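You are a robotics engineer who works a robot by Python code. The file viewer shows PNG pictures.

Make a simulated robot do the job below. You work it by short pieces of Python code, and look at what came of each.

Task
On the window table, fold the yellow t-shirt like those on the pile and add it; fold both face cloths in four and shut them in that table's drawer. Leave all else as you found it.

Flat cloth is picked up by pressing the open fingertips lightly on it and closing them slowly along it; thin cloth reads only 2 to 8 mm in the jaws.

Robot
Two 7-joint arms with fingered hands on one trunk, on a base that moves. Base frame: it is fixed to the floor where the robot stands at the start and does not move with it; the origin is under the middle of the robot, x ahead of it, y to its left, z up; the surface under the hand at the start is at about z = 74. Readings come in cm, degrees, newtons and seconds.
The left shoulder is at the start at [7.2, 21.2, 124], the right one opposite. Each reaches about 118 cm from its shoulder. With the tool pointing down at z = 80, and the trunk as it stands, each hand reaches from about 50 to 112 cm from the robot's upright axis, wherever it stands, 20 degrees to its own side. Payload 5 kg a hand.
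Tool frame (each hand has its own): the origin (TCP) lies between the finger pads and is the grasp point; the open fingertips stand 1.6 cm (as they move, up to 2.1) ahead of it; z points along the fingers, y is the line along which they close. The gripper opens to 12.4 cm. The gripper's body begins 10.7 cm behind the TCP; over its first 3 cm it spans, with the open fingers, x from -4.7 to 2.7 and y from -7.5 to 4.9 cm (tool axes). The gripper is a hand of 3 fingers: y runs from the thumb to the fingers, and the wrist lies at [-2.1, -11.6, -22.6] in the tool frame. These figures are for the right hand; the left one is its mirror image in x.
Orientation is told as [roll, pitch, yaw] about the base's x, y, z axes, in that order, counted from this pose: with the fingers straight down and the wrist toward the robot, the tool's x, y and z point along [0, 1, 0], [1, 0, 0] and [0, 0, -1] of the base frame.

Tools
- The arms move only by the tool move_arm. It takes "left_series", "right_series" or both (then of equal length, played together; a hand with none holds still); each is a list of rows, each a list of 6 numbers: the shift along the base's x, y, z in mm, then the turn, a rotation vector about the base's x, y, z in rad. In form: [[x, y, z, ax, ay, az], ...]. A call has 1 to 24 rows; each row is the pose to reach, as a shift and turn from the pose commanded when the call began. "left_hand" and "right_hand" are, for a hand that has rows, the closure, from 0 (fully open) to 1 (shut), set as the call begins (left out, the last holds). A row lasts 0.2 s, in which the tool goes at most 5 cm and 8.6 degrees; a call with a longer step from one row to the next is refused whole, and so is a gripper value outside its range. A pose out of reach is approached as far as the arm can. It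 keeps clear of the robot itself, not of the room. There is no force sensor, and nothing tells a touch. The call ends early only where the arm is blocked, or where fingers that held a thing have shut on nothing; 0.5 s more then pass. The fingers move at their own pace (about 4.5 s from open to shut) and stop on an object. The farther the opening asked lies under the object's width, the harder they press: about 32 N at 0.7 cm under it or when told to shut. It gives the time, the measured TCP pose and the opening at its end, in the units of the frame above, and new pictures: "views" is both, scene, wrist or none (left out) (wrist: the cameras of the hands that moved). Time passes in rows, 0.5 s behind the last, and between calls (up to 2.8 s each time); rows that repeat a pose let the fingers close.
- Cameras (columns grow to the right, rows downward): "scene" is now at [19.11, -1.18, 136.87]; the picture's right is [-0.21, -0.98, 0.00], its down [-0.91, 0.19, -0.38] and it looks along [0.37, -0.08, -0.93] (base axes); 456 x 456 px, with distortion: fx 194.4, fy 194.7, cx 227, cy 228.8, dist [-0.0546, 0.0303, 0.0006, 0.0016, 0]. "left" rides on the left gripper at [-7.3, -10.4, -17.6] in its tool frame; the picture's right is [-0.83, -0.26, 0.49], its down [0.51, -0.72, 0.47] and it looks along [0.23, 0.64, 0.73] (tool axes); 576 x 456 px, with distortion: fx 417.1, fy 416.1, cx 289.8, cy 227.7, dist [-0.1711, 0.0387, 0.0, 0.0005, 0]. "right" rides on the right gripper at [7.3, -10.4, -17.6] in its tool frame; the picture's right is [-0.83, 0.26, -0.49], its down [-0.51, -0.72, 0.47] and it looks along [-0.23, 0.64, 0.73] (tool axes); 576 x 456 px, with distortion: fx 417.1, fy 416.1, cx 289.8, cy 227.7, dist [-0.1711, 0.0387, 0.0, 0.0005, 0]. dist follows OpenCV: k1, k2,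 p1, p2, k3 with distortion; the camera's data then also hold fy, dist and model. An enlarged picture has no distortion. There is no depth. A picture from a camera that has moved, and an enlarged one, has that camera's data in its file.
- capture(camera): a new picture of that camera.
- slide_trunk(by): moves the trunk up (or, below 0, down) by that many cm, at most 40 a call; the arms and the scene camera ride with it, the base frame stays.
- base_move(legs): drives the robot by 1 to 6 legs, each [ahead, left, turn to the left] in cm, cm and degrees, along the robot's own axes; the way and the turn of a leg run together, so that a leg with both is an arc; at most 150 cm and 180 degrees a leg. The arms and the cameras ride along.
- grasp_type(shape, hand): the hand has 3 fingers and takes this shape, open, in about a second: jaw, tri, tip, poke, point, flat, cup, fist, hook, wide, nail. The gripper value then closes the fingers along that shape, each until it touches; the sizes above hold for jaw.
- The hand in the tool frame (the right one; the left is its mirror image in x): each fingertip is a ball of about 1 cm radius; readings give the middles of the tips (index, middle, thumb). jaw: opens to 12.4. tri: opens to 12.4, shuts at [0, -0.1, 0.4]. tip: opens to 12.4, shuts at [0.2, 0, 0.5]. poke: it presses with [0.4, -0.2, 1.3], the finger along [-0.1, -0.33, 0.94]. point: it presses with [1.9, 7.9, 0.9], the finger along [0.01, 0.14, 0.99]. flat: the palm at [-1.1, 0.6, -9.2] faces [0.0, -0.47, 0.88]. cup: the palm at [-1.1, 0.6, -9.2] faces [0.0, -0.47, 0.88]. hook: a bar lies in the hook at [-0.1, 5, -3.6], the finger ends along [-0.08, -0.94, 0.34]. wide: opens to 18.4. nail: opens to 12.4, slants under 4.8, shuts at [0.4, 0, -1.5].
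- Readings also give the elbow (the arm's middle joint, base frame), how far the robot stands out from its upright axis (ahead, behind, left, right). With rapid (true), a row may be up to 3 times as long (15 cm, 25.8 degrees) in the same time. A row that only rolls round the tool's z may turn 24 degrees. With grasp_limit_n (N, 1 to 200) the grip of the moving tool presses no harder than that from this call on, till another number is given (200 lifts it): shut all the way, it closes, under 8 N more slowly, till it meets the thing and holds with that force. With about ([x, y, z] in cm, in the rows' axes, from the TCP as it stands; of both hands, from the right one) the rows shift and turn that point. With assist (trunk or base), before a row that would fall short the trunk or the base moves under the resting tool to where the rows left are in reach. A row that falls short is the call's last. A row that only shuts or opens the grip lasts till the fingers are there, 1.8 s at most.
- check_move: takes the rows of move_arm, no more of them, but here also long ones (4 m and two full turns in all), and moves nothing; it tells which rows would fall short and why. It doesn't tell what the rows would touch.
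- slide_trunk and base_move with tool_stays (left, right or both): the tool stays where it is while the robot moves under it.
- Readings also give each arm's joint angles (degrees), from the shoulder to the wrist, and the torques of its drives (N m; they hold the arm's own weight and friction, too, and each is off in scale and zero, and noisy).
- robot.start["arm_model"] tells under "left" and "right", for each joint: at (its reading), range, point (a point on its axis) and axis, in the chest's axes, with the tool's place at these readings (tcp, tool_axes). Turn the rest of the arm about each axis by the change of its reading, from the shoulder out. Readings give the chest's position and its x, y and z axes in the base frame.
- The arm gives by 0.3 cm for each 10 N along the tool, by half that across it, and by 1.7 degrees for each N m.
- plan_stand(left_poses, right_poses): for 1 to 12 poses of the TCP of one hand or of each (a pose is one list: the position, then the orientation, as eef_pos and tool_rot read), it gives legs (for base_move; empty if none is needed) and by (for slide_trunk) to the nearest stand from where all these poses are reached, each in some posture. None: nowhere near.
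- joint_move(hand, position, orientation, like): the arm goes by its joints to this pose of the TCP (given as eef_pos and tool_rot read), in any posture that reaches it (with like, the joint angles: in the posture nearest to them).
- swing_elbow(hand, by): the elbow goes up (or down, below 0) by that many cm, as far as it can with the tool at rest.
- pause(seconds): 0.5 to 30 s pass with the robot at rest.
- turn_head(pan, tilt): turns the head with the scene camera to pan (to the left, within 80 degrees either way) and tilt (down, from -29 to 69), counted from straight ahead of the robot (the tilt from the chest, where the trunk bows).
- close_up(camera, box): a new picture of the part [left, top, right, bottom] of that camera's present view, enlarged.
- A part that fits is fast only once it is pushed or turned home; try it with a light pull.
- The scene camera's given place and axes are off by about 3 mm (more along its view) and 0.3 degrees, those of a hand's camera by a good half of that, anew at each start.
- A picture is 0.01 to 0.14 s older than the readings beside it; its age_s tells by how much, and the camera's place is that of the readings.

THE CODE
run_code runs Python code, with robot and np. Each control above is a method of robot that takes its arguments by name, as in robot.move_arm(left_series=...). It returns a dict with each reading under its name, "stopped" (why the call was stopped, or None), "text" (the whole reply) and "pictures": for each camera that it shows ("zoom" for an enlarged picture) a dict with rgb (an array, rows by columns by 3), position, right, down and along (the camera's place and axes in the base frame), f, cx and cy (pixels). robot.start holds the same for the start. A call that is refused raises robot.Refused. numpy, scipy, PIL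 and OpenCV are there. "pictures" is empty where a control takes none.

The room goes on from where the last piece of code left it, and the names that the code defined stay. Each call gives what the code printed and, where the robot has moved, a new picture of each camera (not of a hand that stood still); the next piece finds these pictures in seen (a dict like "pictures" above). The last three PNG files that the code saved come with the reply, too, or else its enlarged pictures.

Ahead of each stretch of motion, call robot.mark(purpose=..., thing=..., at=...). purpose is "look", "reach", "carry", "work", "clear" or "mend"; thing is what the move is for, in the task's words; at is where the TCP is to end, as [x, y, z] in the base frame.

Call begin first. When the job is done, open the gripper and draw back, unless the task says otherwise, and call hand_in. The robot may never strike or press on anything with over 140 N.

Request:
begin()

```text
The code runs in /workdir/runs/start0.
time_s: 0.0
left_eef_pos: [79.9, 22.86, 81.17]
left_tool_rot: [0.2, 0.2, -0.1]
left_gripper_width: 12.38
left_shape: jaw
left_fingertips: [[-0.92, 7.14, 0.41], [1.54, 7.11, 0.46], [0.05, -7.14, 0.18]]
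left_joint angles: [51.9, 15.0, -9.4, 100.2, 12.4, -85.6, 11.4]
left_joint torques: [39.15, 6.12, 6.88, 13.74, 0.15, 1.18, 0.09]
left_elbow: [29.88, 33.0, 83.52]
right_eef_pos: [63.41, -40.41, 86.37]
right_tool_rot: [0.4, 0.0, 0.2]
right_gripper_width: 12.38
right_shape: jaw
right_fingertips: [[0.9, 7.08, 0.51], [-1.54, 7.22, 0.47], [-0.03, -7.22, 0.26]]
right_joint angles: [40.6, 71.6, -23.1, 120.7, 46.9, -62.2, 41.7]
right_joint torques: [20.46, 28.45, 16.68, 5.07, -0.68, 1.01, 0.04]
right_elbow: [14.2, -66.1, 108.78]
trunk travel left (down, up): [-43.5, 12.9]
robot x, y, heading: [0.12, -0.27, 0.0]
stands out: [90.0, 26.0, 41.0, 76.0]
chest position: [5.4, -0.01, 124.95]
chest axes: [[0.8903, 0.0, -0.4554], [0.0, 1.0, 0.0], [0.4554, 0.0, 0.8903]]
head pan, tilt: [-11.9, 67.9]
at 0 s; pictures: scene, right, left
```

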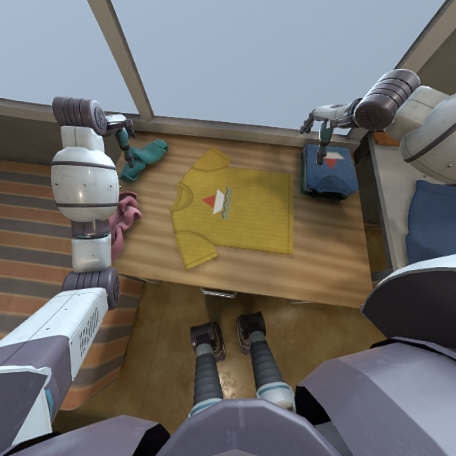

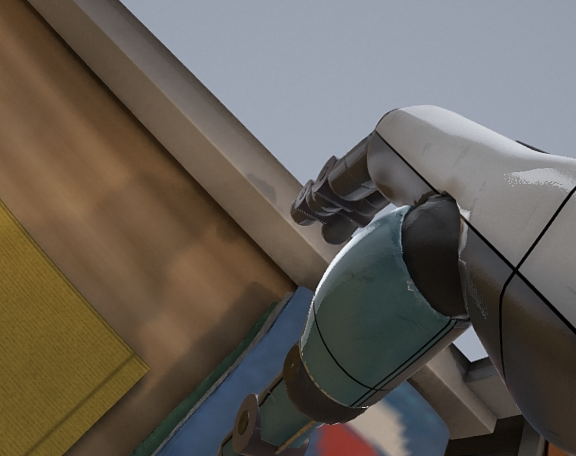

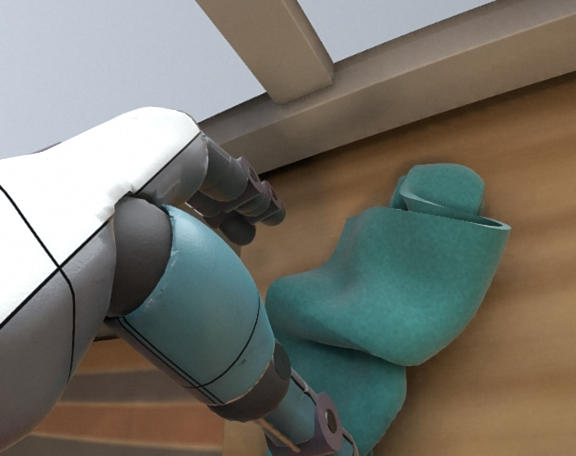

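```python
import numpy as np, cv2
from PIL import Image
print(robot.start.keys())
print(robot.start['arm_model'])
for k,v in robot.start['pictures'].items():
    print(k,{a:b for a,b in v.items() if a!='rgb'})
r=robot.close_up(camera='scene',box=[90,110,390,340])
print(r['text'])
z=r['pictures']['zoom']; print({a:b for a,b in z.items() if a!='rgb'}, z['rgb'].shape)
r2=robot.close_up(camera='scene',box=[290,130,370,210])
r3=robot.close_up(camera='scene',box=[160,135,305,280])
```

```text
dict_keys(['stopped', 'text', 'time_s', 'left_eef_pos', 'left_tool_rot', 'left_gripper_width', 'left_shape', 'left_fingertips', 'left_joint angles', 'left_joint torques', 'left_elbow', 'right_eef_pos', 'right_tool_rot', 'right_gripper_width', 'right_shape', 'right_fingertips', 'right_joint angles', 'right_joint torques', 'right_elbow', 'trunk travel left (down, up)', 'robot x, y, heading', 'stands out', 'chest position', 'chest axes', 'head pan, tilt', 'pictures', 'arm_model'])
{'left': {'at': [51.93, 15.03, -9.42, 100.15, 12.39, -85.64, 11.45], 'range': [[-66.0, 170.0], [-23.0, 147.0], [-147.0, 147.0], [2.0, 144.0], [-164.0, 164.0], [-115.0, 115.0], [-172.0, 172.0]], 'point': [[2.0, 12.79, 0.0], [2.0, 21.17, 0.0], [12.91, 24.89, -8.55], [40.68, 33.01, -25.8], [50.8, 30.98, -15.5], [65.75, 24.94, 9.83], [70.69, 24.95, 7.41]], 'axis': [[0.0, -1.0, 0.0], [0.6167, 0.0, 0.7872], [-0.7603, -0.2594, 0.5956], [0.1005, -0.9527, -0.2867], [-0.4977, 0.2013, -0.8437], [-0.0866, -0.9794, -0.1826], [-0.8983, -0.0025, 0.4393]], 'slides': [False, False, False, False, False, False, False], 'tcp': [86.29, 22.88, -5.04], 'tool_axes': [[-0.0006, 1.0, 0.0044], [0.8915, -0.0015, 0.4531], [0.4531, 0.0042, -0.8915]]}, 'right': {'at': [40.57, 71.62, -23.13, 120.68, 46.85, -62.2, 41.66], 'range': [[-66.0, 170.0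], [-23.0, 147.0], [-147.0, 147.0], [2.0, 144.0], [-164.0, 164.0], [-115.0, 115.0], [-172.0, 172.0]], 'point': [[2.0, -12.8, 0.0], [2.0, -21.17, 0.0], [4.94, -34.79, -3.44], [15.19, -66.13, -10.33], [27.5, -60.48, -4.94], [48.66, -42.74, 6.86], [53.61, -42.7, 4.46]], 'axis': [[0.0, -1.0, 0.0], [-0.7596, 0.0, -0.6503], [0.2051, -0.949, -0.2395], [-0.2691, -0.29, 0.9184], [0.7046, 0.5908, 0.393], [0.2949, -0.7476, 0.595], [0.8995, 0.0072, -0.4368]], 'slides': [False, False, False, False, False, False, False], 'tcp': [69.23, -40.42, -7.93], 'tool_axes': [[-0.0061, 1.0, 0.004], [0.8902, 0.0037, 0.4556], [0.4555, 0.0063, -0.8902]]}}
scene {'position': array([ 19.11,  -1.18, 136.87]), 'right': array([-0.2065, -0.9785,  0.    ]), 'down': array([-0.9064,  0.1912, -0.3767]), 'along': array([ 0.3686, -0.0778, -0.9263]), 'f': 194.4, 'cx': 227.0, 'cy': 228.8, 'fy': 194.7, 'dist': array([-0.0546,  0.0303,  0.0006,  0.0016,  0.    ]), 'model': 'radial', 'age_s': 0.016}
right {'position': array([ 52.85, -33.29, 104.07]), 'right': array([ 0.2638, -0.832 ,  0.488 ]), 'down': array([-0.7188, -0.5069, -0.4757]), 'along': array([ 0.6431, -0.2254, -0.7319]), 'f': 417.1, 'cx': 289.8, 'cy': 227.7, 'fy': 416.1, 'dist': array([-0.1711,  0.0387,  0.    ,  0.0005,  0.    ]), 'model': 'radial', 'age_s': 0.025}
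left {'position': array([69.49, 15.6 , 98.77]), 'right': array([-0.2635, -0.828 , -0.4951]), 'down': array([-0.7212,  0.5099, -0.469 ]), 'along': array([ 0.6407,  0.2334, -0.7314]), 'f': 417.1, 'cx': 289.8, 'cy': 227.7, 'fy': 416.1, 'dist': array([-0.1711,  0.0387,  0.    ,  0.0005,  0.    ]), 'model': 'radial', 'age_s': 0.031}
1.48 times; it has an f, cx and cy of its own
{'position': array([ 19.11,  -1.18, 136.87]), 'right': array([-0.2065, -0.9785,  0.    ]), 'down': array([-0.9064,  0.1912, -0.3767]), 'along': array([ 0.3686, -0.0778, -0.9263]), 'f': 288.3, 'cx': 209.3, 'cy': 234.0, 'age_s': 0.016} (456, 456, 3)
at 0 s; pictures: 002_zoom.png, 003_zoom.png, 004_zoom.png
```

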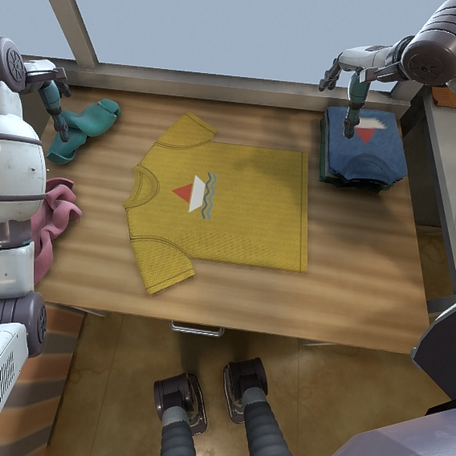

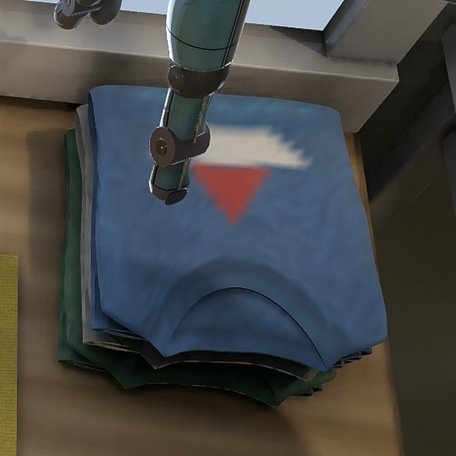

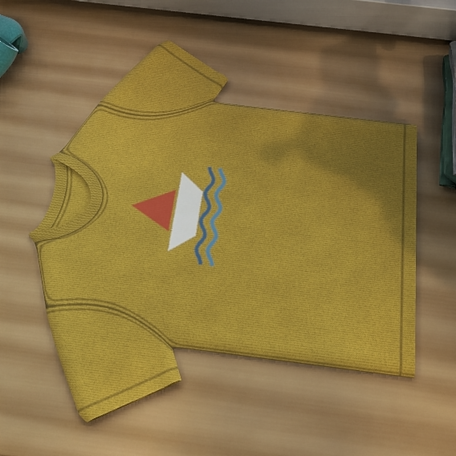

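```python
import os
def proj(cam,P):
    P=np.atleast_2d(np.array(P,float))-cam['position']
    x=P@cam['right'];y=P@cam['down'];z=P@cam['along']
    a=x/z;b=y/z
    if 'dist' in cam and cam['dist'] is not None:
        k1,k2,p1,p2,k3=cam['dist'];r2=a*a+b*b
        f=1+k1*r2+k2*r2**2+k3*r2**3
        a,b=a*f+2*p1*a*b+p2*(r2+2*a*a), b*f+p1*(r2+2*b*b)+2*p2*a*b
    return np.stack([cam['f']*a+cam['cx'],cam.get('fy',cam['f'])*b+cam['cy']],-1),z
def ray(cam,u,v):
    K=np.array([[cam['f'],0,cam['cx']],[0,cam.get('fy',cam['f']),cam['cy']],[0,0,1]])
    d=cam.get('dist',None)
    if d is not None:
        a,b=cv2.undistortPoints(np.array([[[u,v]]],float),K,np.array(d))[0,0]
    else: a,b=(u-cam['cx'])/cam['f'],(v-cam['cy'])/cam['f']
    D=cam['right']*a+cam['down']*b+cam['along']
    return cam['position'],D/np.linalg.norm(D)
def unp(cam,u,v,z=74.):
    o,D=ray(cam,u,v); return o+D*(z-o[2])/D[2]
def tri(obs):
    A=np.zeros((3,3));b=np.zeros(3);L=[]
    for c,u,v in obs:
        o,D=ray(c,u,v);M=np.eye(3)-np.outer(D,D);A+=M;b+=M@o;L.append((o,M))
    p=np.linalg.solve(A,b);return p,[np.linalg.norm(M@(p-o)) for o,M in L]
def ortho(cam,xr,yr,z=74.,s=10,grid=5,fn=None):
    xs=np.arange(xr[1],xr[0],-1/s);ys=np.arange(yr[1],yr[0],-1/s)
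    X,Y=np.meshgrid(xs,ys,indexing='ij')
    uv,d=proj(cam,np.stack([X.ravel(),Y.ravel(),np.full(X.size,z)],-1))
    uv[d<=0]=-1
    m=uv.reshape(X.shape+(2,)).astype(np.float32)
    im=cv2.remap(np.ascontiguousarray(cam['rgb']),m[...,0],m[...,1],cv2.INTER_CUBIC)
    if grid:
        ov=im.copy()
        for x in range(int(np.ceil(xr[0]/grid))*grid,int(xr[1])+1,grid):
            r=int(round((xr[1]-x)*s));cv2.line(ov,(0,r),(im.shape[1],r),(255,255,255),1)
        for y in range(int(np.ceil(yr[0]/grid))*grid,int(yr[1])+1,grid):
            c=int(round((yr[1]-y)*s));cv2.line(ov,(c,0),(c,im.shape[0]),(255,255,255),1)
        im=cv2.addWeighted(ov,.25,im,.75,0)
        for x in range(int(np.ceil(xr[0]/grid))*grid,int(xr[1])+1,grid):
            r=int(round((xr[1]-x)*s));cv2.putText(im,str(x),(2,r+4),0,.4,(255,255,255),1)
        for y in range(int(np.ceil(yr[0]/grid))*grid,int(yr[1])+1,grid):
            c=int(round((yr[1]-y)*s));cv2.putText(im,str(y),(c-10,12),0,.4,(255,255,255),1)
    if fn: Image.fromarray(im).save(fn)
    return im
Z0=r['pictures']['zoom'];Zp=r2['pictures']['zoom'];Zs=r3['pictures']['zoom']
S0=robot.start['pictures']
ortho(Z0,(20,100),(-65,45),fn='o1.png');
print(os.listdir('.'))
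# shirt hem corner far: right cam (149,369), Zs (416,126)
print(tri([(S0['right'],149,369),(Zs,416.5,126)]))
```

```text
['now.json', '.link', '.new', '.mark', '.shown', 'o1.png', 'printed.txt', 'pics']
(array([ 60.86352659, -36.31832186,  75.04512381]), [np.float64(0.0050796655494662005), np.float64(0.005079665549466785)])
at 0 s; pictures: o1.png
```

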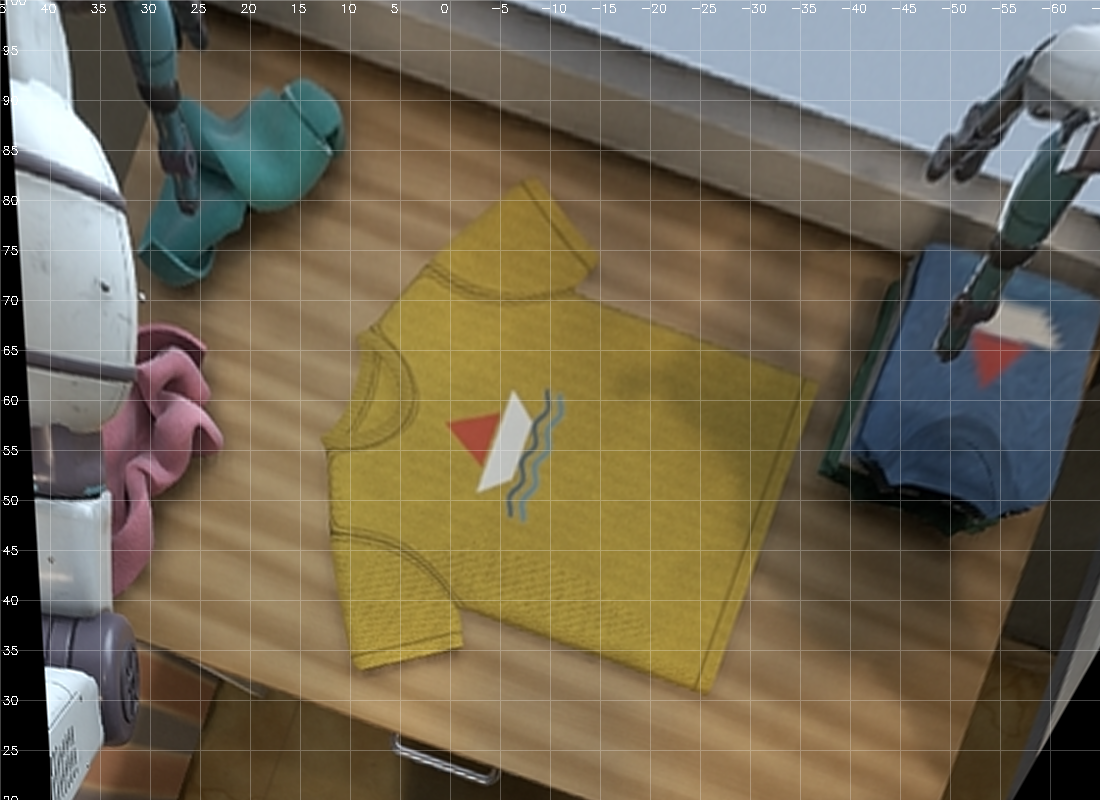

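```python
def zoom(cam,box): 
    return robot.close_up(camera=cam,box=[int(round(b)) for b in box])['pictures']['zoom']
def mont(ims,fn,cols=2,scale=1):
    ims=[i['rgb'] if isinstance(i,dict) else i for i in ims]
    h=max(i.shape[0] for i in ims);w=max(i.shape[1] for i in ims)
    rows=(len(ims)+cols-1)//cols
    M=np.zeros((rows*h,cols*w,3),np.uint8)
    for k,i in enumerate(ims): M[(k//cols)*h:(k//cols)*h+i.shape[0],(k%cols)*w:(k%cols)*w+i.shape[1]]=i
    if scale!=1: M=cv2.resize(M,None,fx=scale,fy=scale,interpolation=cv2.INTER_CUBIC)
    Image.fromarray(M).save(fn)
a=[zoom('scene',b) for b in ([155,160,231,236],[180,255,256,331],[95,185,171,261],[105,120,181,196])]
mont(a,'m1.png')
b=[zoom('right',bb) for bb in ([60,260,330,456],[300,300,500,456])]
mont(b,'m2.png')
Image.fromarray(cv2.resize(Zp['rgb'],None,fx=2,fy=2,interpolation=cv2.INTER_CUBIC)).save('m3.png')
```

```text
at 0 s; pictures: m1.png, m2.png, m3.png
```

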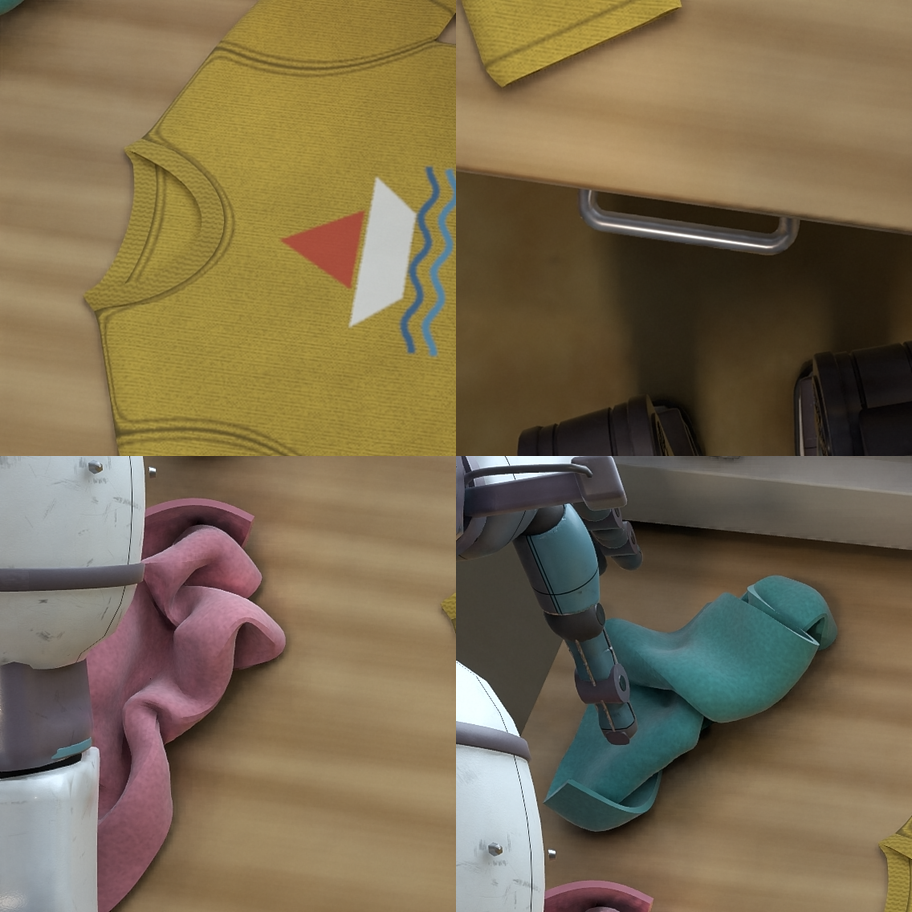

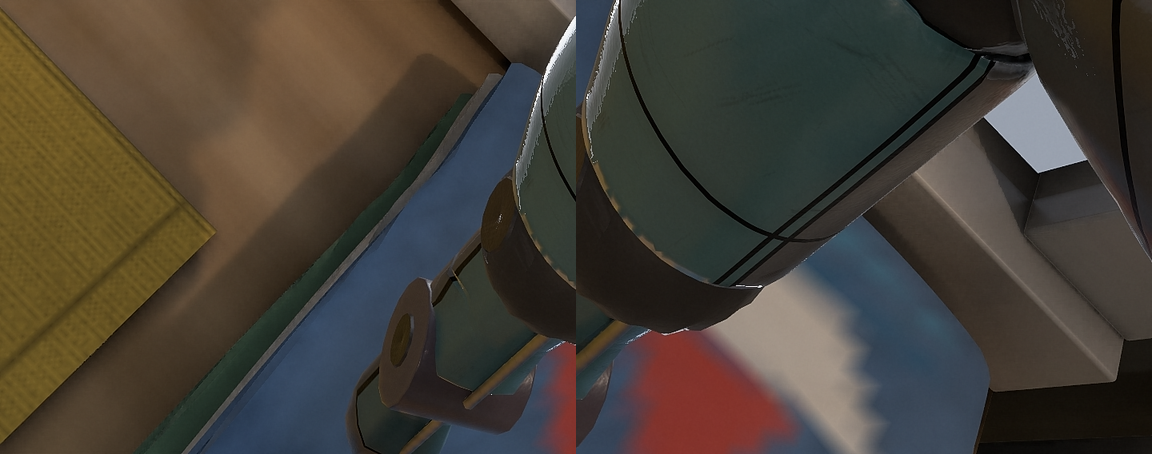

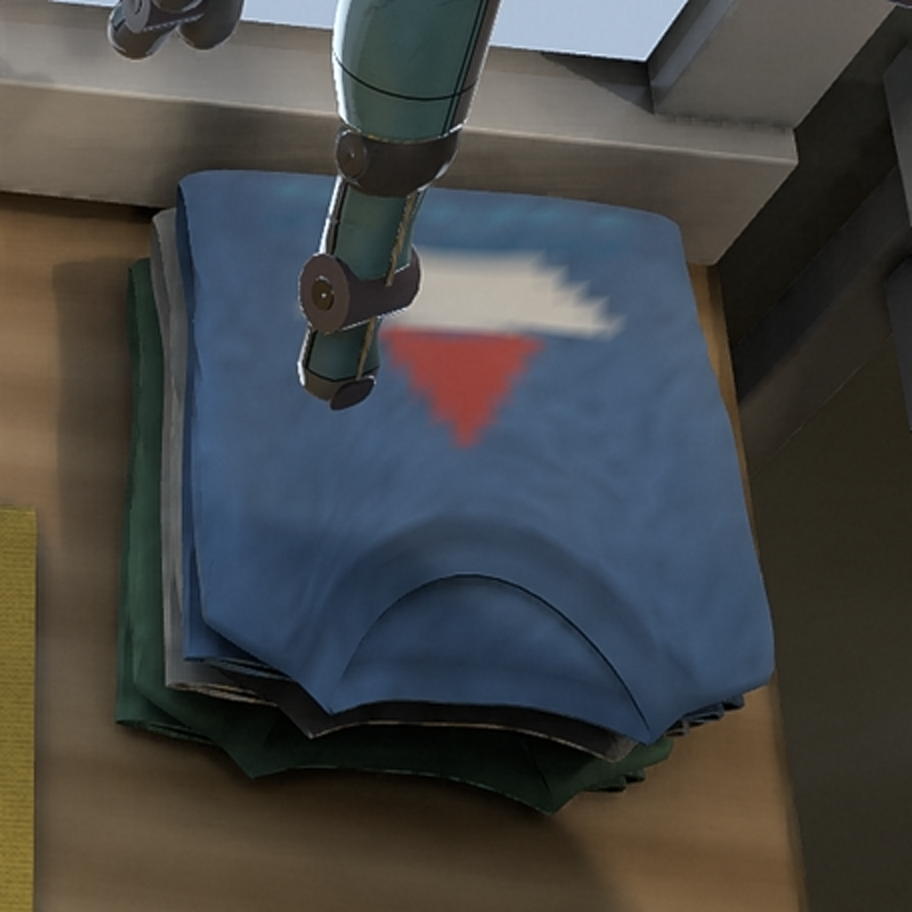

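```python
np.set_printoptions(precision=2,suppress=True)
print('blue far left',tri([(b[0],513,63),(Zp,89,92)]))
print('grey far left',tri([(b[0],492,74),(Zp,77,108)]))
print('green far left',tri([(b[0],466,94),(Zp,65,131)]))
print('hem corner',tri([(b[0],215,233),(Zp,18,254.5)]))
print('sill corner',tri([(b[1],539,380),(Zp,398.5,80)]))
print('sill low corner',tri([(b[1],415,391),(Zp,358,132)]))
print('green cloth corner',tri([(S0['left'],511,227),(a[3],819-456,644-456)]))
# table front edge
for uv in [(0,171),(124,187),(344,217),(455,232)]: print('front',unp(a[1],*uv))
for uv in [(48,303),(168,320),(300,339),(410,354)]: print('front',unp(Z0,*uv))
for uv in [(358,132),(380,300),(403,450)]: print('right',unp(Zp,*uv))
for uv in [(407,150),(428,315)]: print('right',unp(Z0,*uv))
for uv in [(60,86),(200,100),(320,113)]: print('back',unp(Z0,*uv))
for uv in [(548-456,650-456),(512-456,720-456)]: print('left',unp(a[3],*uv))
```

```text
blue far left (array([ 69.42, -42.81,  80.31]), [np.float64(0.057782340245546855), np.float64(0.05778234024555472)])
grey far left (array([ 69.78, -42.82,  78.47]), [np.float64(0.09977299202233203), np.float64(0.09977299202234118)])
green far left (array([ 69.79, -42.8 ,  76.23]), [np.float64(0.1427830234877445), np.float64(0.14278302348774655)])
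hem corner (array([ 60.87, -36.35,  75.17]), [np.float64(0.026905056553956842), np.float64(0.02690505655394319)])
sill corner (array([ 65.82, -63.97,  80.45]), [np.float64(0.13314361370717717), np.float64(0.13314361370716918)])
sill low corner (array([ 65.85, -64.11,  75.53]), [np.float64(0.18715741424716162), np.float64(0.1871574142471628)])
green cloth corner (array([79.52, 10.87, 78.68]), [np.float64(0.19070766183086896), np.float64(0.19070766183085108)])
front [28.97 12.08 74.  ]
front [26.8   5.76 74.  ]
front [22.92 -5.28 74.  ]
front [ 21.   -10.77  74.  ]
front [35.64 30.7  74.  ]
front [26.85  6.05 74.  ]
front [ 17.54 -19.86  74.  ]
front [ 10.26 -40.62  74.  ]
right [ 67.14 -65.95  74.  ]
right [ 52.71 -60.62  74.  ]
right [ 41.41 -56.68  74.  ]
right [ 56.92 -63.12  74.  ]
right [ 16.51 -47.86  74.  ]
back [99.82 27.19 74.  ]
back [ 85.77 -12.49  74.  ]
back [ 73.92 -44.86  74.  ]
left [88.08 31.03 74.  ]
left [82.1 33.5 74. ]
at 0 s; pictures: none, as the robot has not moved
```

```python
robot.mark(purpose='look',thing='room beside the window table',at=robot.start['right_eef_pos'])
h1=robot.turn_head(pan=-80,tilt=35)
h2=robot.turn_head(pan=75,tilt=35)
mont([h1['pictures']['scene'],h2['pictures']['scene']],'m1.png',scale=1.6)
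print(h2['text'])
```

```text
time_s: 4.6
left_eef_pos: [79.9, 22.86, 81.18]
left_tool_rot: [0.2, 0.1, -0.1]
left_gripper_width: 12.38
left_shape: jaw
left_fingertips: [[-0.92, 7.14, 0.41], [1.54, 7.11, 0.46], [0.05, -7.14, 0.18]]
left_joint angles: [51.9, 15.0, -9.4, 100.2, 12.4, -85.6, 11.4]
left_joint torques: [39.23, 5.61, 7.32, 13.72, 0.07, 1.22, 0.1]
left_elbow: [29.88, 33.0, 83.52]
right_eef_pos: [63.41, -40.41, 86.37]
right_tool_rot: [0.4, 0.0, 0.2]
right_gripper_width: 12.38
right_shape: jaw
right_fingertips: [[0.9, 7.08, 0.51], [-1.54, 7.22, 0.47], [-0.03, -7.22, 0.26]]
right_joint angles: [40.6, 71.6, -23.1, 120.7, 46.8, -62.2, 41.7]
right_joint torques: [20.92, 28.7, 16.93, 4.7, -0.67, 0.97, 0.04]
right_elbow: [14.2, -66.1, 108.78]
trunk travel left (down, up): [-43.5, 12.9]
robot x, y, heading: [0.12, -0.27, 0.0]
stands out: [90.0, 26.0, 41.0, 76.0]
chest position: [5.4, -0.01, 124.95]
chest axes: [[0.8903, 0.0, -0.4554], [0.0, 1.0, 0.0], [0.4554, 0.0, 0.8903]]
head pan, tilt: [75.0, 35.0]
at 5 s; pictures: scene, m1.png
```

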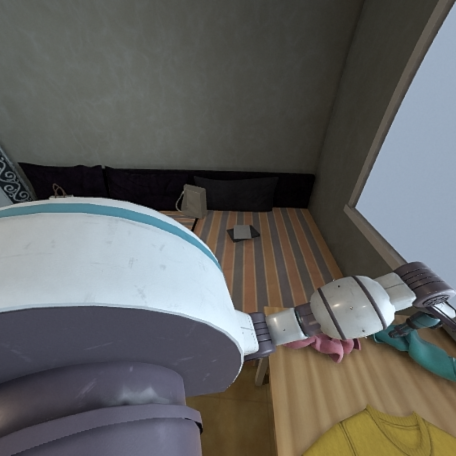

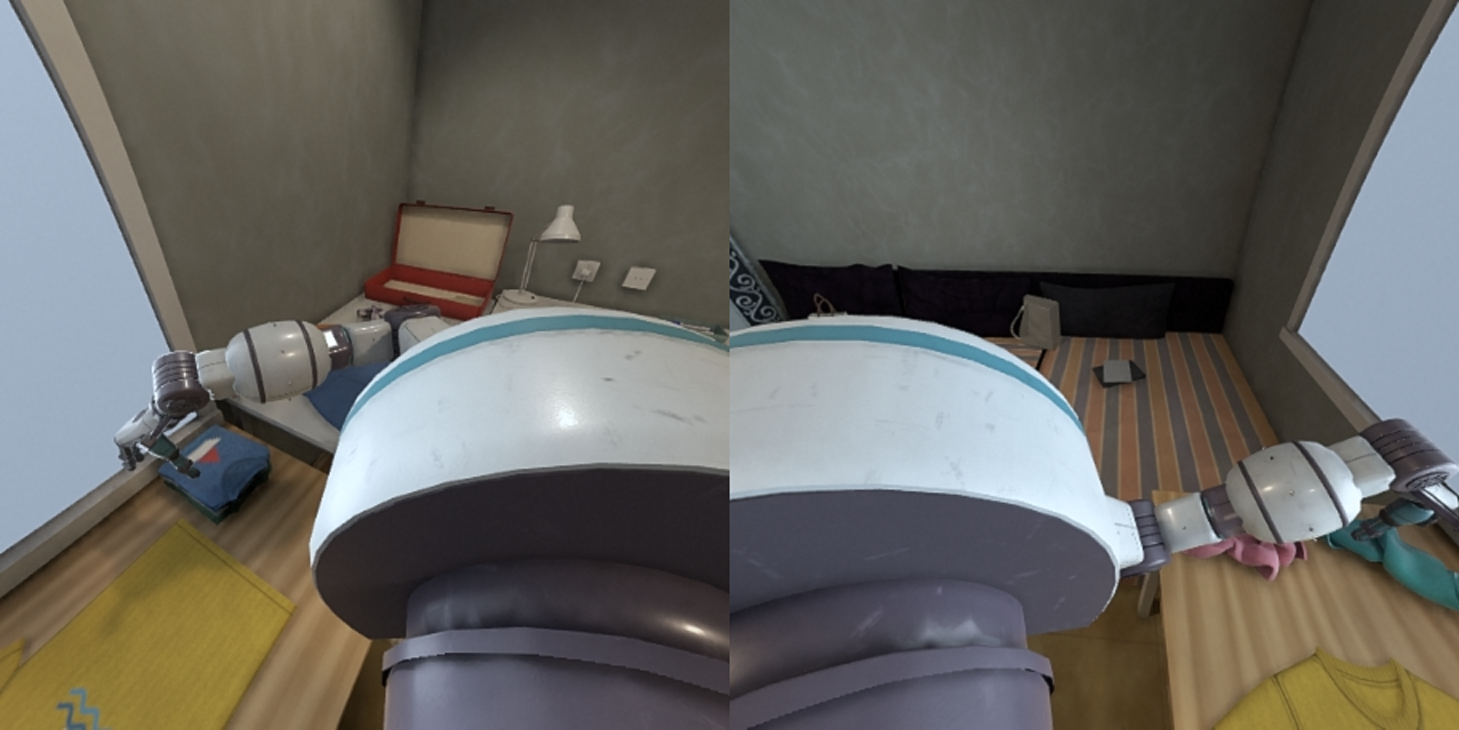

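```python
from scipy.spatial.transform import Rotation as Rot, Slerp
from scipy.interpolate import PchipInterpolator
TH=-19.6
RT=Rot.from_euler('z',TH,degrees=True).as_matrix()   # table->base
def T2B(p): return np.array(p,float)@RT.T
def B2T(p): return np.array(p,float)@RT
R0=np.array([[0,1,0],[1,0,0],[0,0,-1.]]).T
def rpy2R(rpy): return Rot.from_euler('xyz',rpy,degrees=True).as_matrix()@R0
def R2rpy(R): return Rot.from_matrix(R@R0.T).as_euler('xyz',degrees=True)
def camT(c):
    c=dict(c)
    for k in ('position','right','down','along'): c[k]=B2T(c[k])
    return c
def U(c,u,v,z=74.): return unp(camT(c),u,v,z)
def TRI(obs):
    p,e=tri(obs); return B2T(p),np.round(e,2)
def O(c,xr=(20,88),yr=(-45,62),**k): return ortho(camT(c),xr,yr,**k)
CMD={}; LAST={}
def sync(r,hands=('left','right')):
    LAST.update(r)
    for h in hands: CMD[h]=(B2T(r[h+'_eef_pos']),RT.T@rpy2R(r[h+'_tool_rot']))
sync(h2)
def ori(yaw=0,tilt=0,side=0):
    # table frame; tilt>0: fingers lean toward the tool's y (away from wrist); side: about the tool's y
    return Rot.from_euler('z',yaw,degrees=True).as_matrix()@Rot.from_euler('y',-tilt,degrees=True).as_matrix()@Rot.from_euler('x',side,degrees=True).as_matrix()@R0
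def rows_for(h,poses):
    p0,Ra=CMD[h]
    return [list(map(float,np.r_[T2B(np.array(p)-p0)*10,T2B(Rot.from_matrix(R@Ra.T).as_rotvec())])) for p,R in poses]
def show(r):
    for h in ('left','right'):
        p=B2T(r[h+'_eef_pos']);R=RT.T@rpy2R(r[h+'_tool_rot'])
        print(h,'pos',p,'err',p-CMD[h][0],'rpy',R2rpy(R).round(1),'w',r[h+'_gripper_width'],'elb',B2T(r[h+'_elbow']).round(0),'q',r[h+'_joint angles'])
    if r.get('stopped'): print('STOPPED',r['stopped'])
def plan(L=None,R=None,v=4.0,w=7.0,n=None,ease=True):
    W={h:[CMD[h]]+[(np.array(p,float),(CMD[h][1] if o is None else o)) for p,o in x] for h,x in (('left',L),('right',R)) if x}
    m=len(next(iter(W.values())))
    seg=np.array([max(max(np.linalg.norm(x[i+1][0]-x[i][0])/v,np.degrees(Rot.from_matrix(x[i+1][1]@x[i][1].T).magnitude())/w) for x in W.values()) for i in range(m-1)])+1e-3
    kn=np.r_[0,np.cumsum(seg)]
    N=n or max(2,int(np.ceil(kn[-1]+(2 if ease else 0))))
    while True:
        wt=np.ones(N)
        if ease and N>=4: wt[0]=wt[-1]=.35; wt[1]=wt[-2]=.75
        s=np.minimum(np.cumsum(wt)/wt.sum()*kn[-1],kn[-1])
        out={};ok=True
        for h,x in W.items():
            P=PchipInterpolator(kn,np.array([a[0] for a in x]))(s)
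            Rs=Slerp(kn,Rot.from_matrix(np.array([a[1] for a in x])))(s).as_matrix()
            out[h]=list(zip(P,Rs)); pr=x[0]
            for q in out[h]:
                if np.linalg.norm(q[0]-pr[0])>4.9 or np.degrees(Rot.from_matrix(q[1]@pr[1].T).magnitude())>8.4: ok=False
                pr=q
        if ok: return out
        N+=1
def play(out,lh=None,rh=None,views='none',quiet=False,**kw):
    N=len(next(iter(out.values())));k=int(np.ceil(N/24));cuts=np.linspace(0,N,k+1).round().astype(int)
    for i in range(k):
        A=dict(kw)
        for h,ps in out.items(): A[h+'_series']=rows_for(h,ps[cuts[i]:cuts[i+1]])
        if i==0:
            if lh is not None: A['left_hand']=float(lh)
            if rh is not None: A['right_hand']=float(rh)
        if i==k-1 and views!='none': A['views']=views
        r=robot.move_arm(**A); LAST.update(r)
        for h,ps in out.items(): CMD[h]=ps[cuts[i+1]-1]
        bad=r.get('stopped') or any(np.linalg.norm(B2T(r[h+'_eef_pos'])-CMD[h][0])>2 for h in out)
        if bad:
            print('!!',r['text']); show(r); sync(r,list(out)); raise RuntimeError('move fell short')
    if not quiet: show(r)
    return r
def go(L=None,R=None,lh=None,rh=None,v=4.0,w=7.0,n=None,ease=True,**kw):
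    return play(plan(L,R,v,w,n,ease),lh,rh,**kw)
def chk(L=None,R=None):
    A={}
    for h,x in (('left',L),('right',R)):
        if x: A[h+'_series']=rows_for(h,[(np.array(p,float),o) for p,o in x])
    r=robot.check_move(**A); print(r['text']); return r
def mark(purpose,thing,at): robot.mark(purpose=purpose,thing=thing,at=[float(x) for x in T2B(at).round(1)])
print('pile')
for uv in [(89,92),(338,108),(101,308),(386,340),(166,357),(325,370)]: print(U(Zp,*uv,80.3))
print('shirt')
for n_,uv in dict(hemF=(416.5,126),hemN=(415,377),pitF=(215,101),pitN=(175,346),slvLowF=(230,82),slvLowN=(181,380),slvTopF=(167,40),slvTopN=(83,421),shF=(103,101),shN=(45,305),colF=(56,155),colN=(30,235)).items(): print(n_,U(Zs,*uv,75))
O(Z0,z=75,fn='o1.png');
print(CMD)
```

```text
pile
[ 79.83 -17.01  80.3 ]
[ 80.66 -33.98  80.3 ]
[ 61.85 -17.43  80.3 ]
[ 61.82 -34.95  80.3 ]
[ 58.73 -21.33  80.3 ]
[ 59.09 -30.97  80.3 ]
shirt
hemF [ 69.56 -13.81  75.  ]
hemN [ 37.03 -13.85  75.  ]
pitF [70.05 11.78 75.  ]
pitN [37.02 11.74 75.  ]
slvLowF [73.35 10.25 75.  ]
slvLowN [33.42 10.53 75.  ]
slvTopF [79.29 19.51 75.  ]
slvTopN [27.84 19.82 75.  ]
shF [68.13 25.98 75.  ]
shN [39.77 26.7  75.  ]
colF [59.26 30.05 75.  ]
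colN [48.04 30.49 75.  ]
{'left': (array([67.6 , 48.34, 81.18]), array([[-0.33,  0.94, -0.  ],
       [ 0.94,  0.33,  0.  ],
       [ 0.  , -0.  , -1.  ]])), 'right': (array([ 73.29, -16.8 ,  86.37]), array([[-0.34,  0.94, -0.  ],
       [ 0.94,  0.34,  0.01],
       [ 0.01,  0.  , -1.  ]]))}
at 5 s; pictures: o1.png
```

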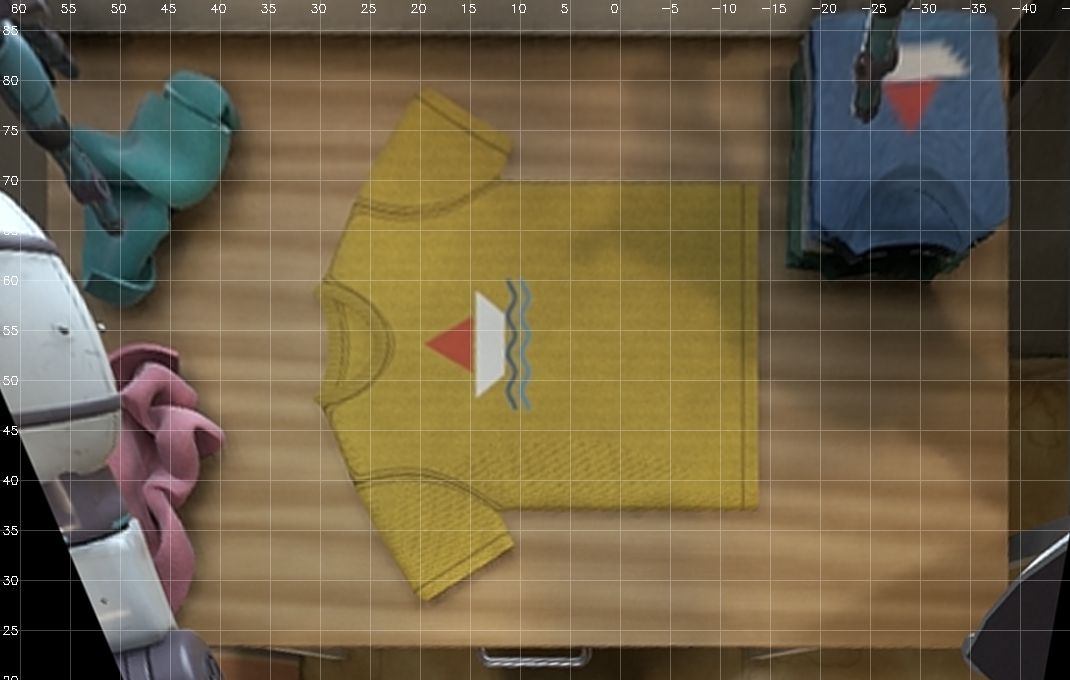

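```python
mark('reach','yellow t-shirt',CMD['left'][0])
r=robot.base_move(legs=[[-18.7,9.4,-19.6]],tool_stays='both')
print(r['text']); sync(r)
r=robot.turn_head(pan=0,tilt=20 )if False else r
print(B2T([r['robot x, y, heading'][0],r['robot x, y, heading'][1],0]))
print(h2['pictures']['scene']['along'], S0['scene']['along'])
r=robot.turn_head(pan=0,tilt=48)
print(camT(r['pictures']['scene'])['position'],camT(r['pictures']['scene'])['along']); show(r)
```

```text
time_s: 9.4
left_eef_pos: [79.92, 22.95, 81.17]
left_tool_rot: [0.3, 0.2, 0.1]
left_gripper_width: 12.38
left_shape: jaw
left_fingertips: [[-0.92, 7.14, 0.41], [1.54, 7.11, 0.46], [0.05, -7.14, 0.18]]
left_joint angles: [60.1, 20.3, -1.1, 81.7, 8.5, -79.6, 16.1]
left_joint torques: [44.72, 11.16, 6.35, 13.82, -0.19, 1.26, 0.08]
left_elbow: [28.51, 36.31, 88.3]
right_eef_pos: [63.41, -40.36, 86.39]
right_tool_rot: [0.4, 0.1, 0.2]
right_gripper_width: 12.38
right_shape: jaw
right_fingertips: [[0.9, 7.08, 0.51], [-1.54, 7.22, 0.47], [-0.03, -7.22, 0.26]]
right_joint angles: [79.5, 31.0, -40.2, 74.0, 48.5, -67.2, 4.3]
right_joint torques: [45.85, 9.06, 12.86, 10.36, 0.02, 1.14, 0.06]
right_elbow: [8.42, -43.09, 100.4]
trunk travel left (down, up): [-43.4, 12.9]
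robot x, y, heading: [-16.4, 12.32, -19.6]
stands out: [103.0, 26.0, 49.0, 54.0]
chest position: [-11.7, 10.53, 124.93]
chest axes: [[0.8389, -0.2979, -0.4555], [0.3347, 0.9423, 0.0002], [0.4292, -0.1526, 0.8902]]
head pan, tilt: [75.0, 35.0]
[-19.58   6.1    0.  ]
[ 0.21  0.79 -0.57] [ 0.37 -0.08 -0.93]
[  1.49   6.04 139.23] [ 0.67  0.   -0.74]
left pos [67.61 48.44 81.15] err [ 0.02  0.01 -0.02] rpy [ 0.3  0.2 19.7] w 12.38 elb [15. 44. 88.] q [60.1, 20.3, -1.1, 81.7, 8.5, -79.6, 16.1]
right pos [ 73.28 -16.77  86.4 ] err [ 0.01 -0.02  0.01] rpy [ 0.4  0.1 19.8] w 12.38 elb [ 22. -38. 100.] q [79.5, 31.0, -40.2, 74.0, 48.5, -67.2, 4.3]
at 11 s; pictures: scene
```

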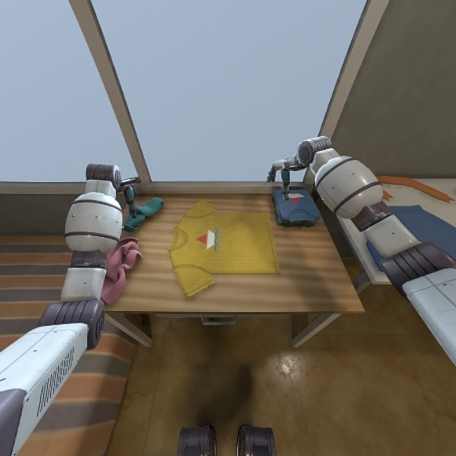

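```python
Z1=zoom('scene',[160,185,290,315]); Zd=zoom('scene',[180,280,256,356]); Zp1=zoom('scene',[260,170,336,246]);Zc1=zoom('scene',[85,190,200,305])
mont([Z1,Zd,Zp1,Zc1],'m1.png')
O(Z1,z=75,xr=(22,85),yr=(-20,38),fn='o1.png',s=14);
chk(L=[([66,26,80],ori(-70)),([66,26,75.5],ori(-70)),([60,18,105],ori(-50)),([45,22,122],ori(-10)),([32,22,121],ori(0)),([76,22,77],ori(0))],
    R=[([41,26,80],ori(70)),([41,26,75.5],ori(70)),([36,12,105],ori(60)),([35,-2,122],ori(10)),([32,-3,121],ori(0)),([76,-3,77],ori(0))])
```

```text
every row is in reach
left fingertips at the last pose, as now bent (base frame): [[85.4, -8.0, 76.6], [86.2, -5.6, 76.5], [72.2, -2.3, 76.8]]
right fingertips at the last pose, as now bent (base frame): [[77.6, -29.8, 76.6], [76.9, -32.2, 76.5], [63.8, -25.9, 76.8]]
at 11 s; pictures: scene, m1.png, o1.png
```

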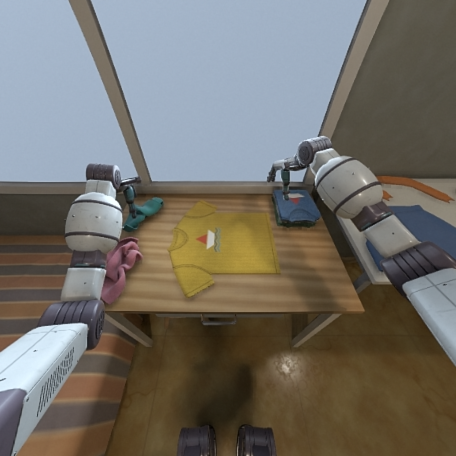

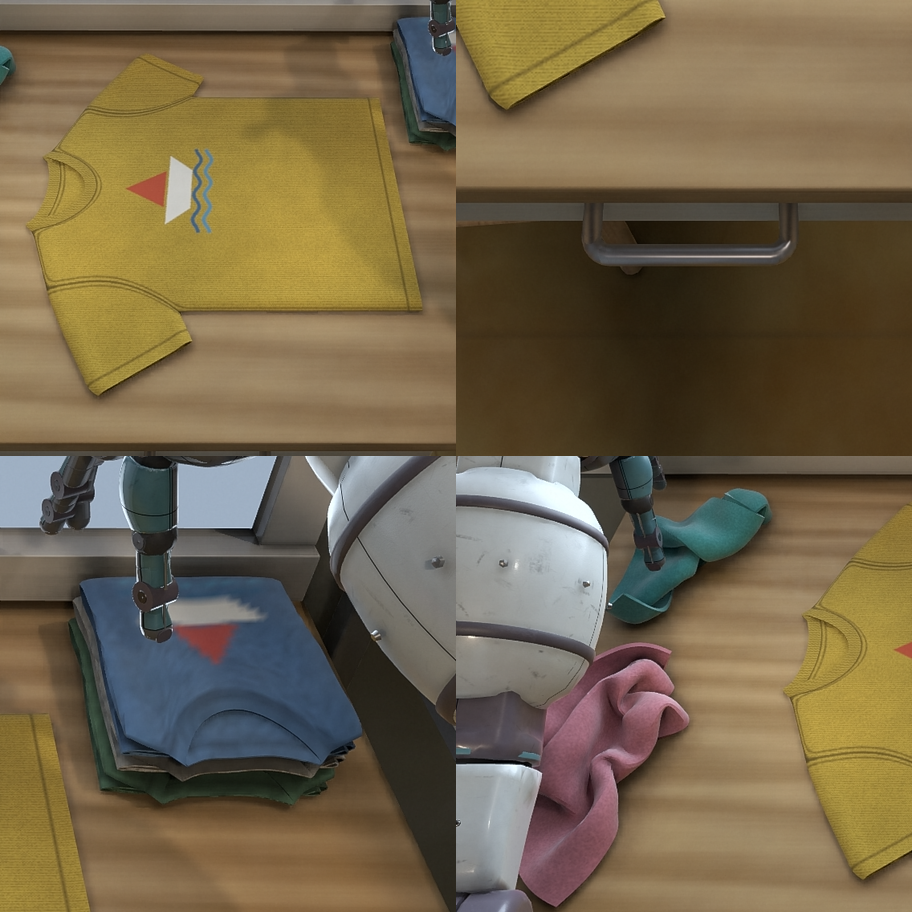

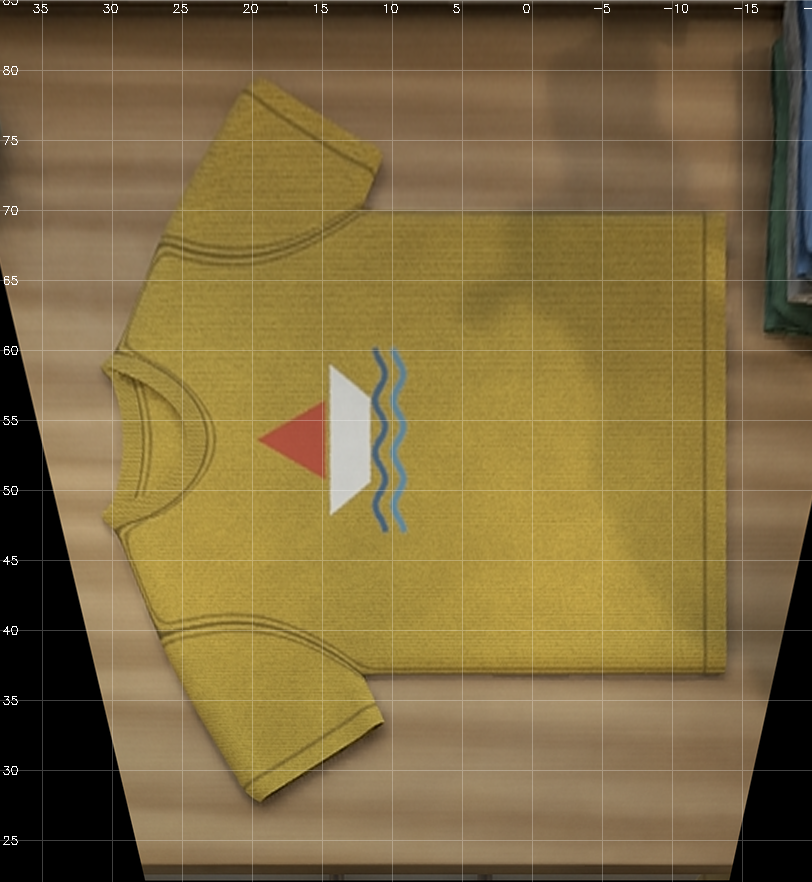

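```python
for yr in (-45,-30,-10):
    print(yr)
    chk(L=[([68,32,86],ori(-90)),([66,25,80],ori(-95)),([66,25,75.5],ori(-95)),([63,16,105],ori(-85)),([50,22,122],ori(-30)),([34,22,121],ori(-10)),([74,22,77],ori(-10))],
    R=[([45,10,86],ori(yr/2)),([41,25,80],ori(yr)),([41,25,75.5],ori(yr)),([38,12,105],ori(yr+10)),([37,0,122],ori(yr+60)),([34,-3,121],ori(yr+80)),([74,-3,77],ori(yr+80))])
```

```text
-45
every row is in reach
left fingertips at the last pose, as now bent (base frame): [[82.8, -8.4, 76.6], [84.0, -6.2, 76.5], [70.8, -0.5, 76.8]]
right fingertips at the last pose, as now bent (base frame): [[75.3, -24.9, 76.6], [76.1, -27.3, 76.5], [61.8, -29.5, 76.8]]
-30
every row is in reach
left fingertips at the last pose, as now bent (base frame): [[82.8, -8.4, 76.6], [84.0, -6.2, 76.5], [70.8, -0.5, 76.8]]
right fingertips at the last pose, as now bent (base frame): [[74.4, -23.3, 76.6], [75.8, -25.4, 76.5], [62.5, -31.3, 76.8]]
-10
every row is in reach
left fingertips at the last pose, as now bent (base frame): [[82.8, -8.4, 76.6], [84.0, -6.2, 76.5], [70.8, -0.5, 76.8]]
right fingertips at the last pose, as now bent (base frame): [[72.6, -21.6, 76.6], [74.6, -23.1, 76.5], [64.1, -33.2, 76.8]]
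at 11 s; pictures: scene
```

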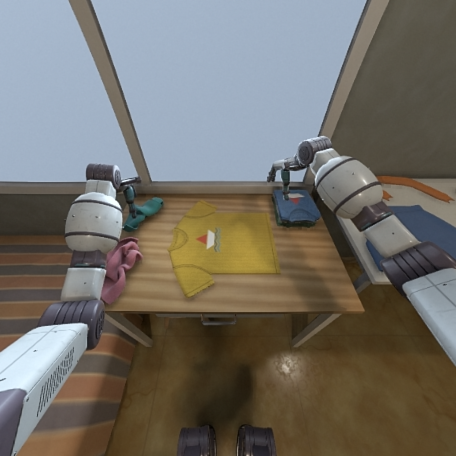

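```python
AM=robot.start['arm_model']
def fk(h,q,r=None):
    r=r or LAST; m=AM[h]; Rm=np.eye(3); t=np.zeros(3); pts=[]
    for p,ax,q0,qq in zip(m['point'],m['axis'],m['at'],q):
        p=np.array(p);ax=np.array(ax)/np.linalg.norm(ax)
        pts.append(Rm@p+t)
        Rj=Rot.from_rotvec(ax*np.radians(qq-q0)).as_matrix()
        t=t+Rm@(p-Rj@p);Rm=Rm@Rj
    pts.append(Rm@np.array(m['tcp'])+t)
    C=np.array(r['chest axes']).T
    return B2T(np.array(pts)@C.T+np.array(r['chest position'])), RT.T@C@Rm@np.array(m['tool_axes']).T
def caps(h,r=None):
    r=r or LAST
    P,R=fk(h,r[h+'_joint angles'],r); s=1 if h=='right' else -1
    cam=P[7]+R@np.array([7.3*s,-10.4,-17.6]); body=P[7]+R@np.array([-1*s,-1.5,-11])
    return [('upper',P[1],P[3],6),('fore',P[3],P[5],6),('hand',P[5],body,5),('cam',cam,cam,3.5),('fing',body,P[7],3.5)]
def clear(r=None):
    best=[]
    for n1,a0,a1,r1 in caps('left',r):
        for n2,b0,b1,r2 in caps('right',r):
            A=np.linspace(a0,a1,25);B=np.linspace(b0,b1,25)
            best.append((round(float(np.linalg.norm(A[:,None]-B[None],axis=2).min()-r1-r2),1),n1,n2))
    return sorted(best)[:2]
def cl(w): return float(np.clip(1-w/12.4,0,1))
print(fk('left',LAST['left_joint angles'])[0][[1,3,5,7]])
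mark('reach','yellow t-shirt',[66,24.3,75.5])
r=robot.swing_elbow(hand='left',by=20); LAST.update(r); show(r)
r=go(L=[([67,40,86],ori(-30)),([66,24.3,80],ori(-100))],R=[([64,-6,88],ori(15)),([43,17,83],ori(-10))],lh=cl(4.5),rh=cl(4.5),views='both')
print(clear(), r['left_fingertips'],r['right_fingertips'])
```

```text
[[-12.79  27.17 124.02]
 [ 14.66  43.73  88.33]
 [ 56.09  46.43 103.8 ]
 [ 67.58  48.43  81.19]]
left pos [67.58 48.42 81.16] err [-0.01 -0.01 -0.01] rpy [ 0.4  0.2 19.7] w 12.38 elb [ 15.  63. 108.] q [83.7, 51.5, -63.3, 81.8, 41.0, -62.6, 53.7]
right pos [ 73.27 -16.77  86.39] err [-0.   -0.02  0.  ] rpy [ 0.4  0.1 19.8] w 12.38 elb [ 22. -38. 100.] q [79.5, 31.0, -40.2, 74.0, 48.5, -67.3, 4.3]
left pos [65.99 24.33 80.05] err [-0.01  0.03  0.05] rpy [   0.2    0.2 -100. ] w 4.56 elb [ 27.  47. 107.] q [91.9, 28.1, -63.9, 51.9, 101.1, -81.4, -84.6]
right pos [42.95 17.04 82.95] err [-0.05  0.04 -0.05] rpy [  0.1  -0.1 -10.2] w 4.5 elb [ 17. -21.  87.] q [64.1, 10.6, -58.5, 112.1, 2.8, -108.3, 67.7]
[(9.6, 'fore', 'cam'), (13.2, 'upper', 'cam')] [[-0.82, 3.18, 0.46], [1.55, 3.22, 0.53], [-0.02, -3.27, 0.33]] [[0.8, 3.26, 0.55], [-1.49, 3.21, 0.49], [0.03, -3.3, 0.39]]
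at 18 s; pictures: scene, right, left
```

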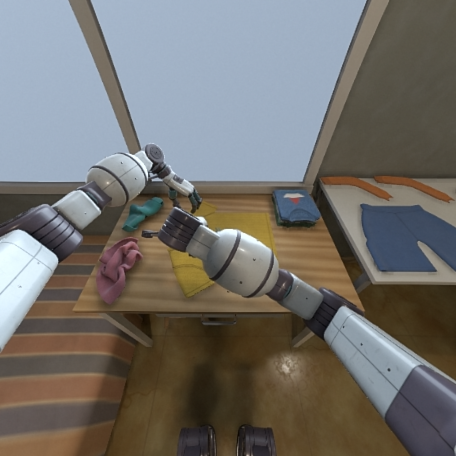

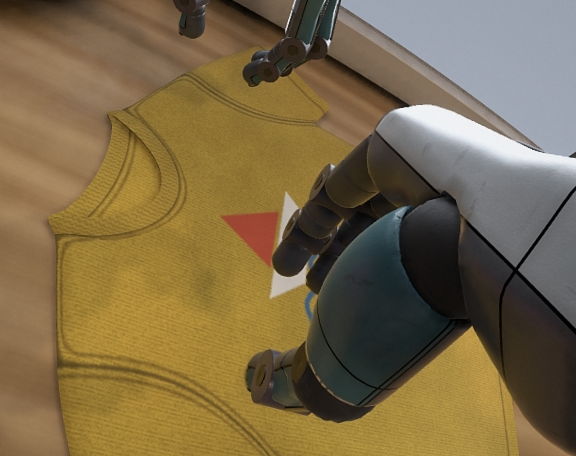

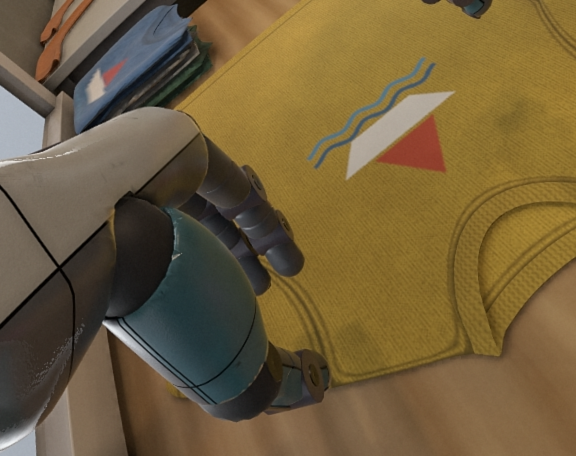

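```python
cr,cl_=seen['right'],seen['left']
for a_,b_,c_ in [((220,215),(445,172),(126,188)),((109,113),(500,356),(43,155)),((287,191),(346,180),(171,156)),((271,299),(455,91),(165,224))]:
    print(TRI([(cr,*a_),(cl_,*b_)]),TRI([(cr,*a_),(Z1,*c_)]),TRI([(cl_,*b_),(Z1,*c_)]))
Zc2=zoom('scene',[80,185,200,305]);Zc3=zoom('scene',[105,180,181,256]);Zc4=zoom('scene',[85,230,161,306])
mont([Zc3,Zc4],'m1.png',scale=1.5)
chk(R=[([41.3,23.8,79],ori(-25)),([41.3,23.8,75.5],ori(-25))])
```

```text
(array([53.54, 19.82, 74.5 ]), array([0.18, 0.18])) (array([54.21, 19.78, 73.88]), array([0.26, 0.26])) (array([53.72, 19.68, 74.76]), array([0.12, 0.12]))
(array([58.79, 30.99, 74.39]), array([0.18, 0.18])) (array([60.92, 31.62, 72.48]), array([0.31, 0.31])) (array([58.96, 30.86, 75.05]), array([0.11, 0.11]))
(array([58.85, 14.57, 74.52]), array([0.03, 0.03])) (array([59.36, 14.43, 74.22]), array([0.18, 0.18])) (array([58.99, 14.5 , 74.69]), array([0.19, 0.19]))
(array([48.1 , 14.36, 74.24]), array([0.08, 0.08])) (array([48.15, 14.47, 74.61]), array([0.28, 0.28])) (array([48.37, 14.49, 74.63]), array([0.12, 0.12]))
every row is in reach
right fingertips at the last pose, as now bent (base frame): [[49.8, 6.9, 75.0], [48.1, 5.3, 75.0], [44.6, 10.9, 75.1]]
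at 18 s; pictures: scene, m1.png
```

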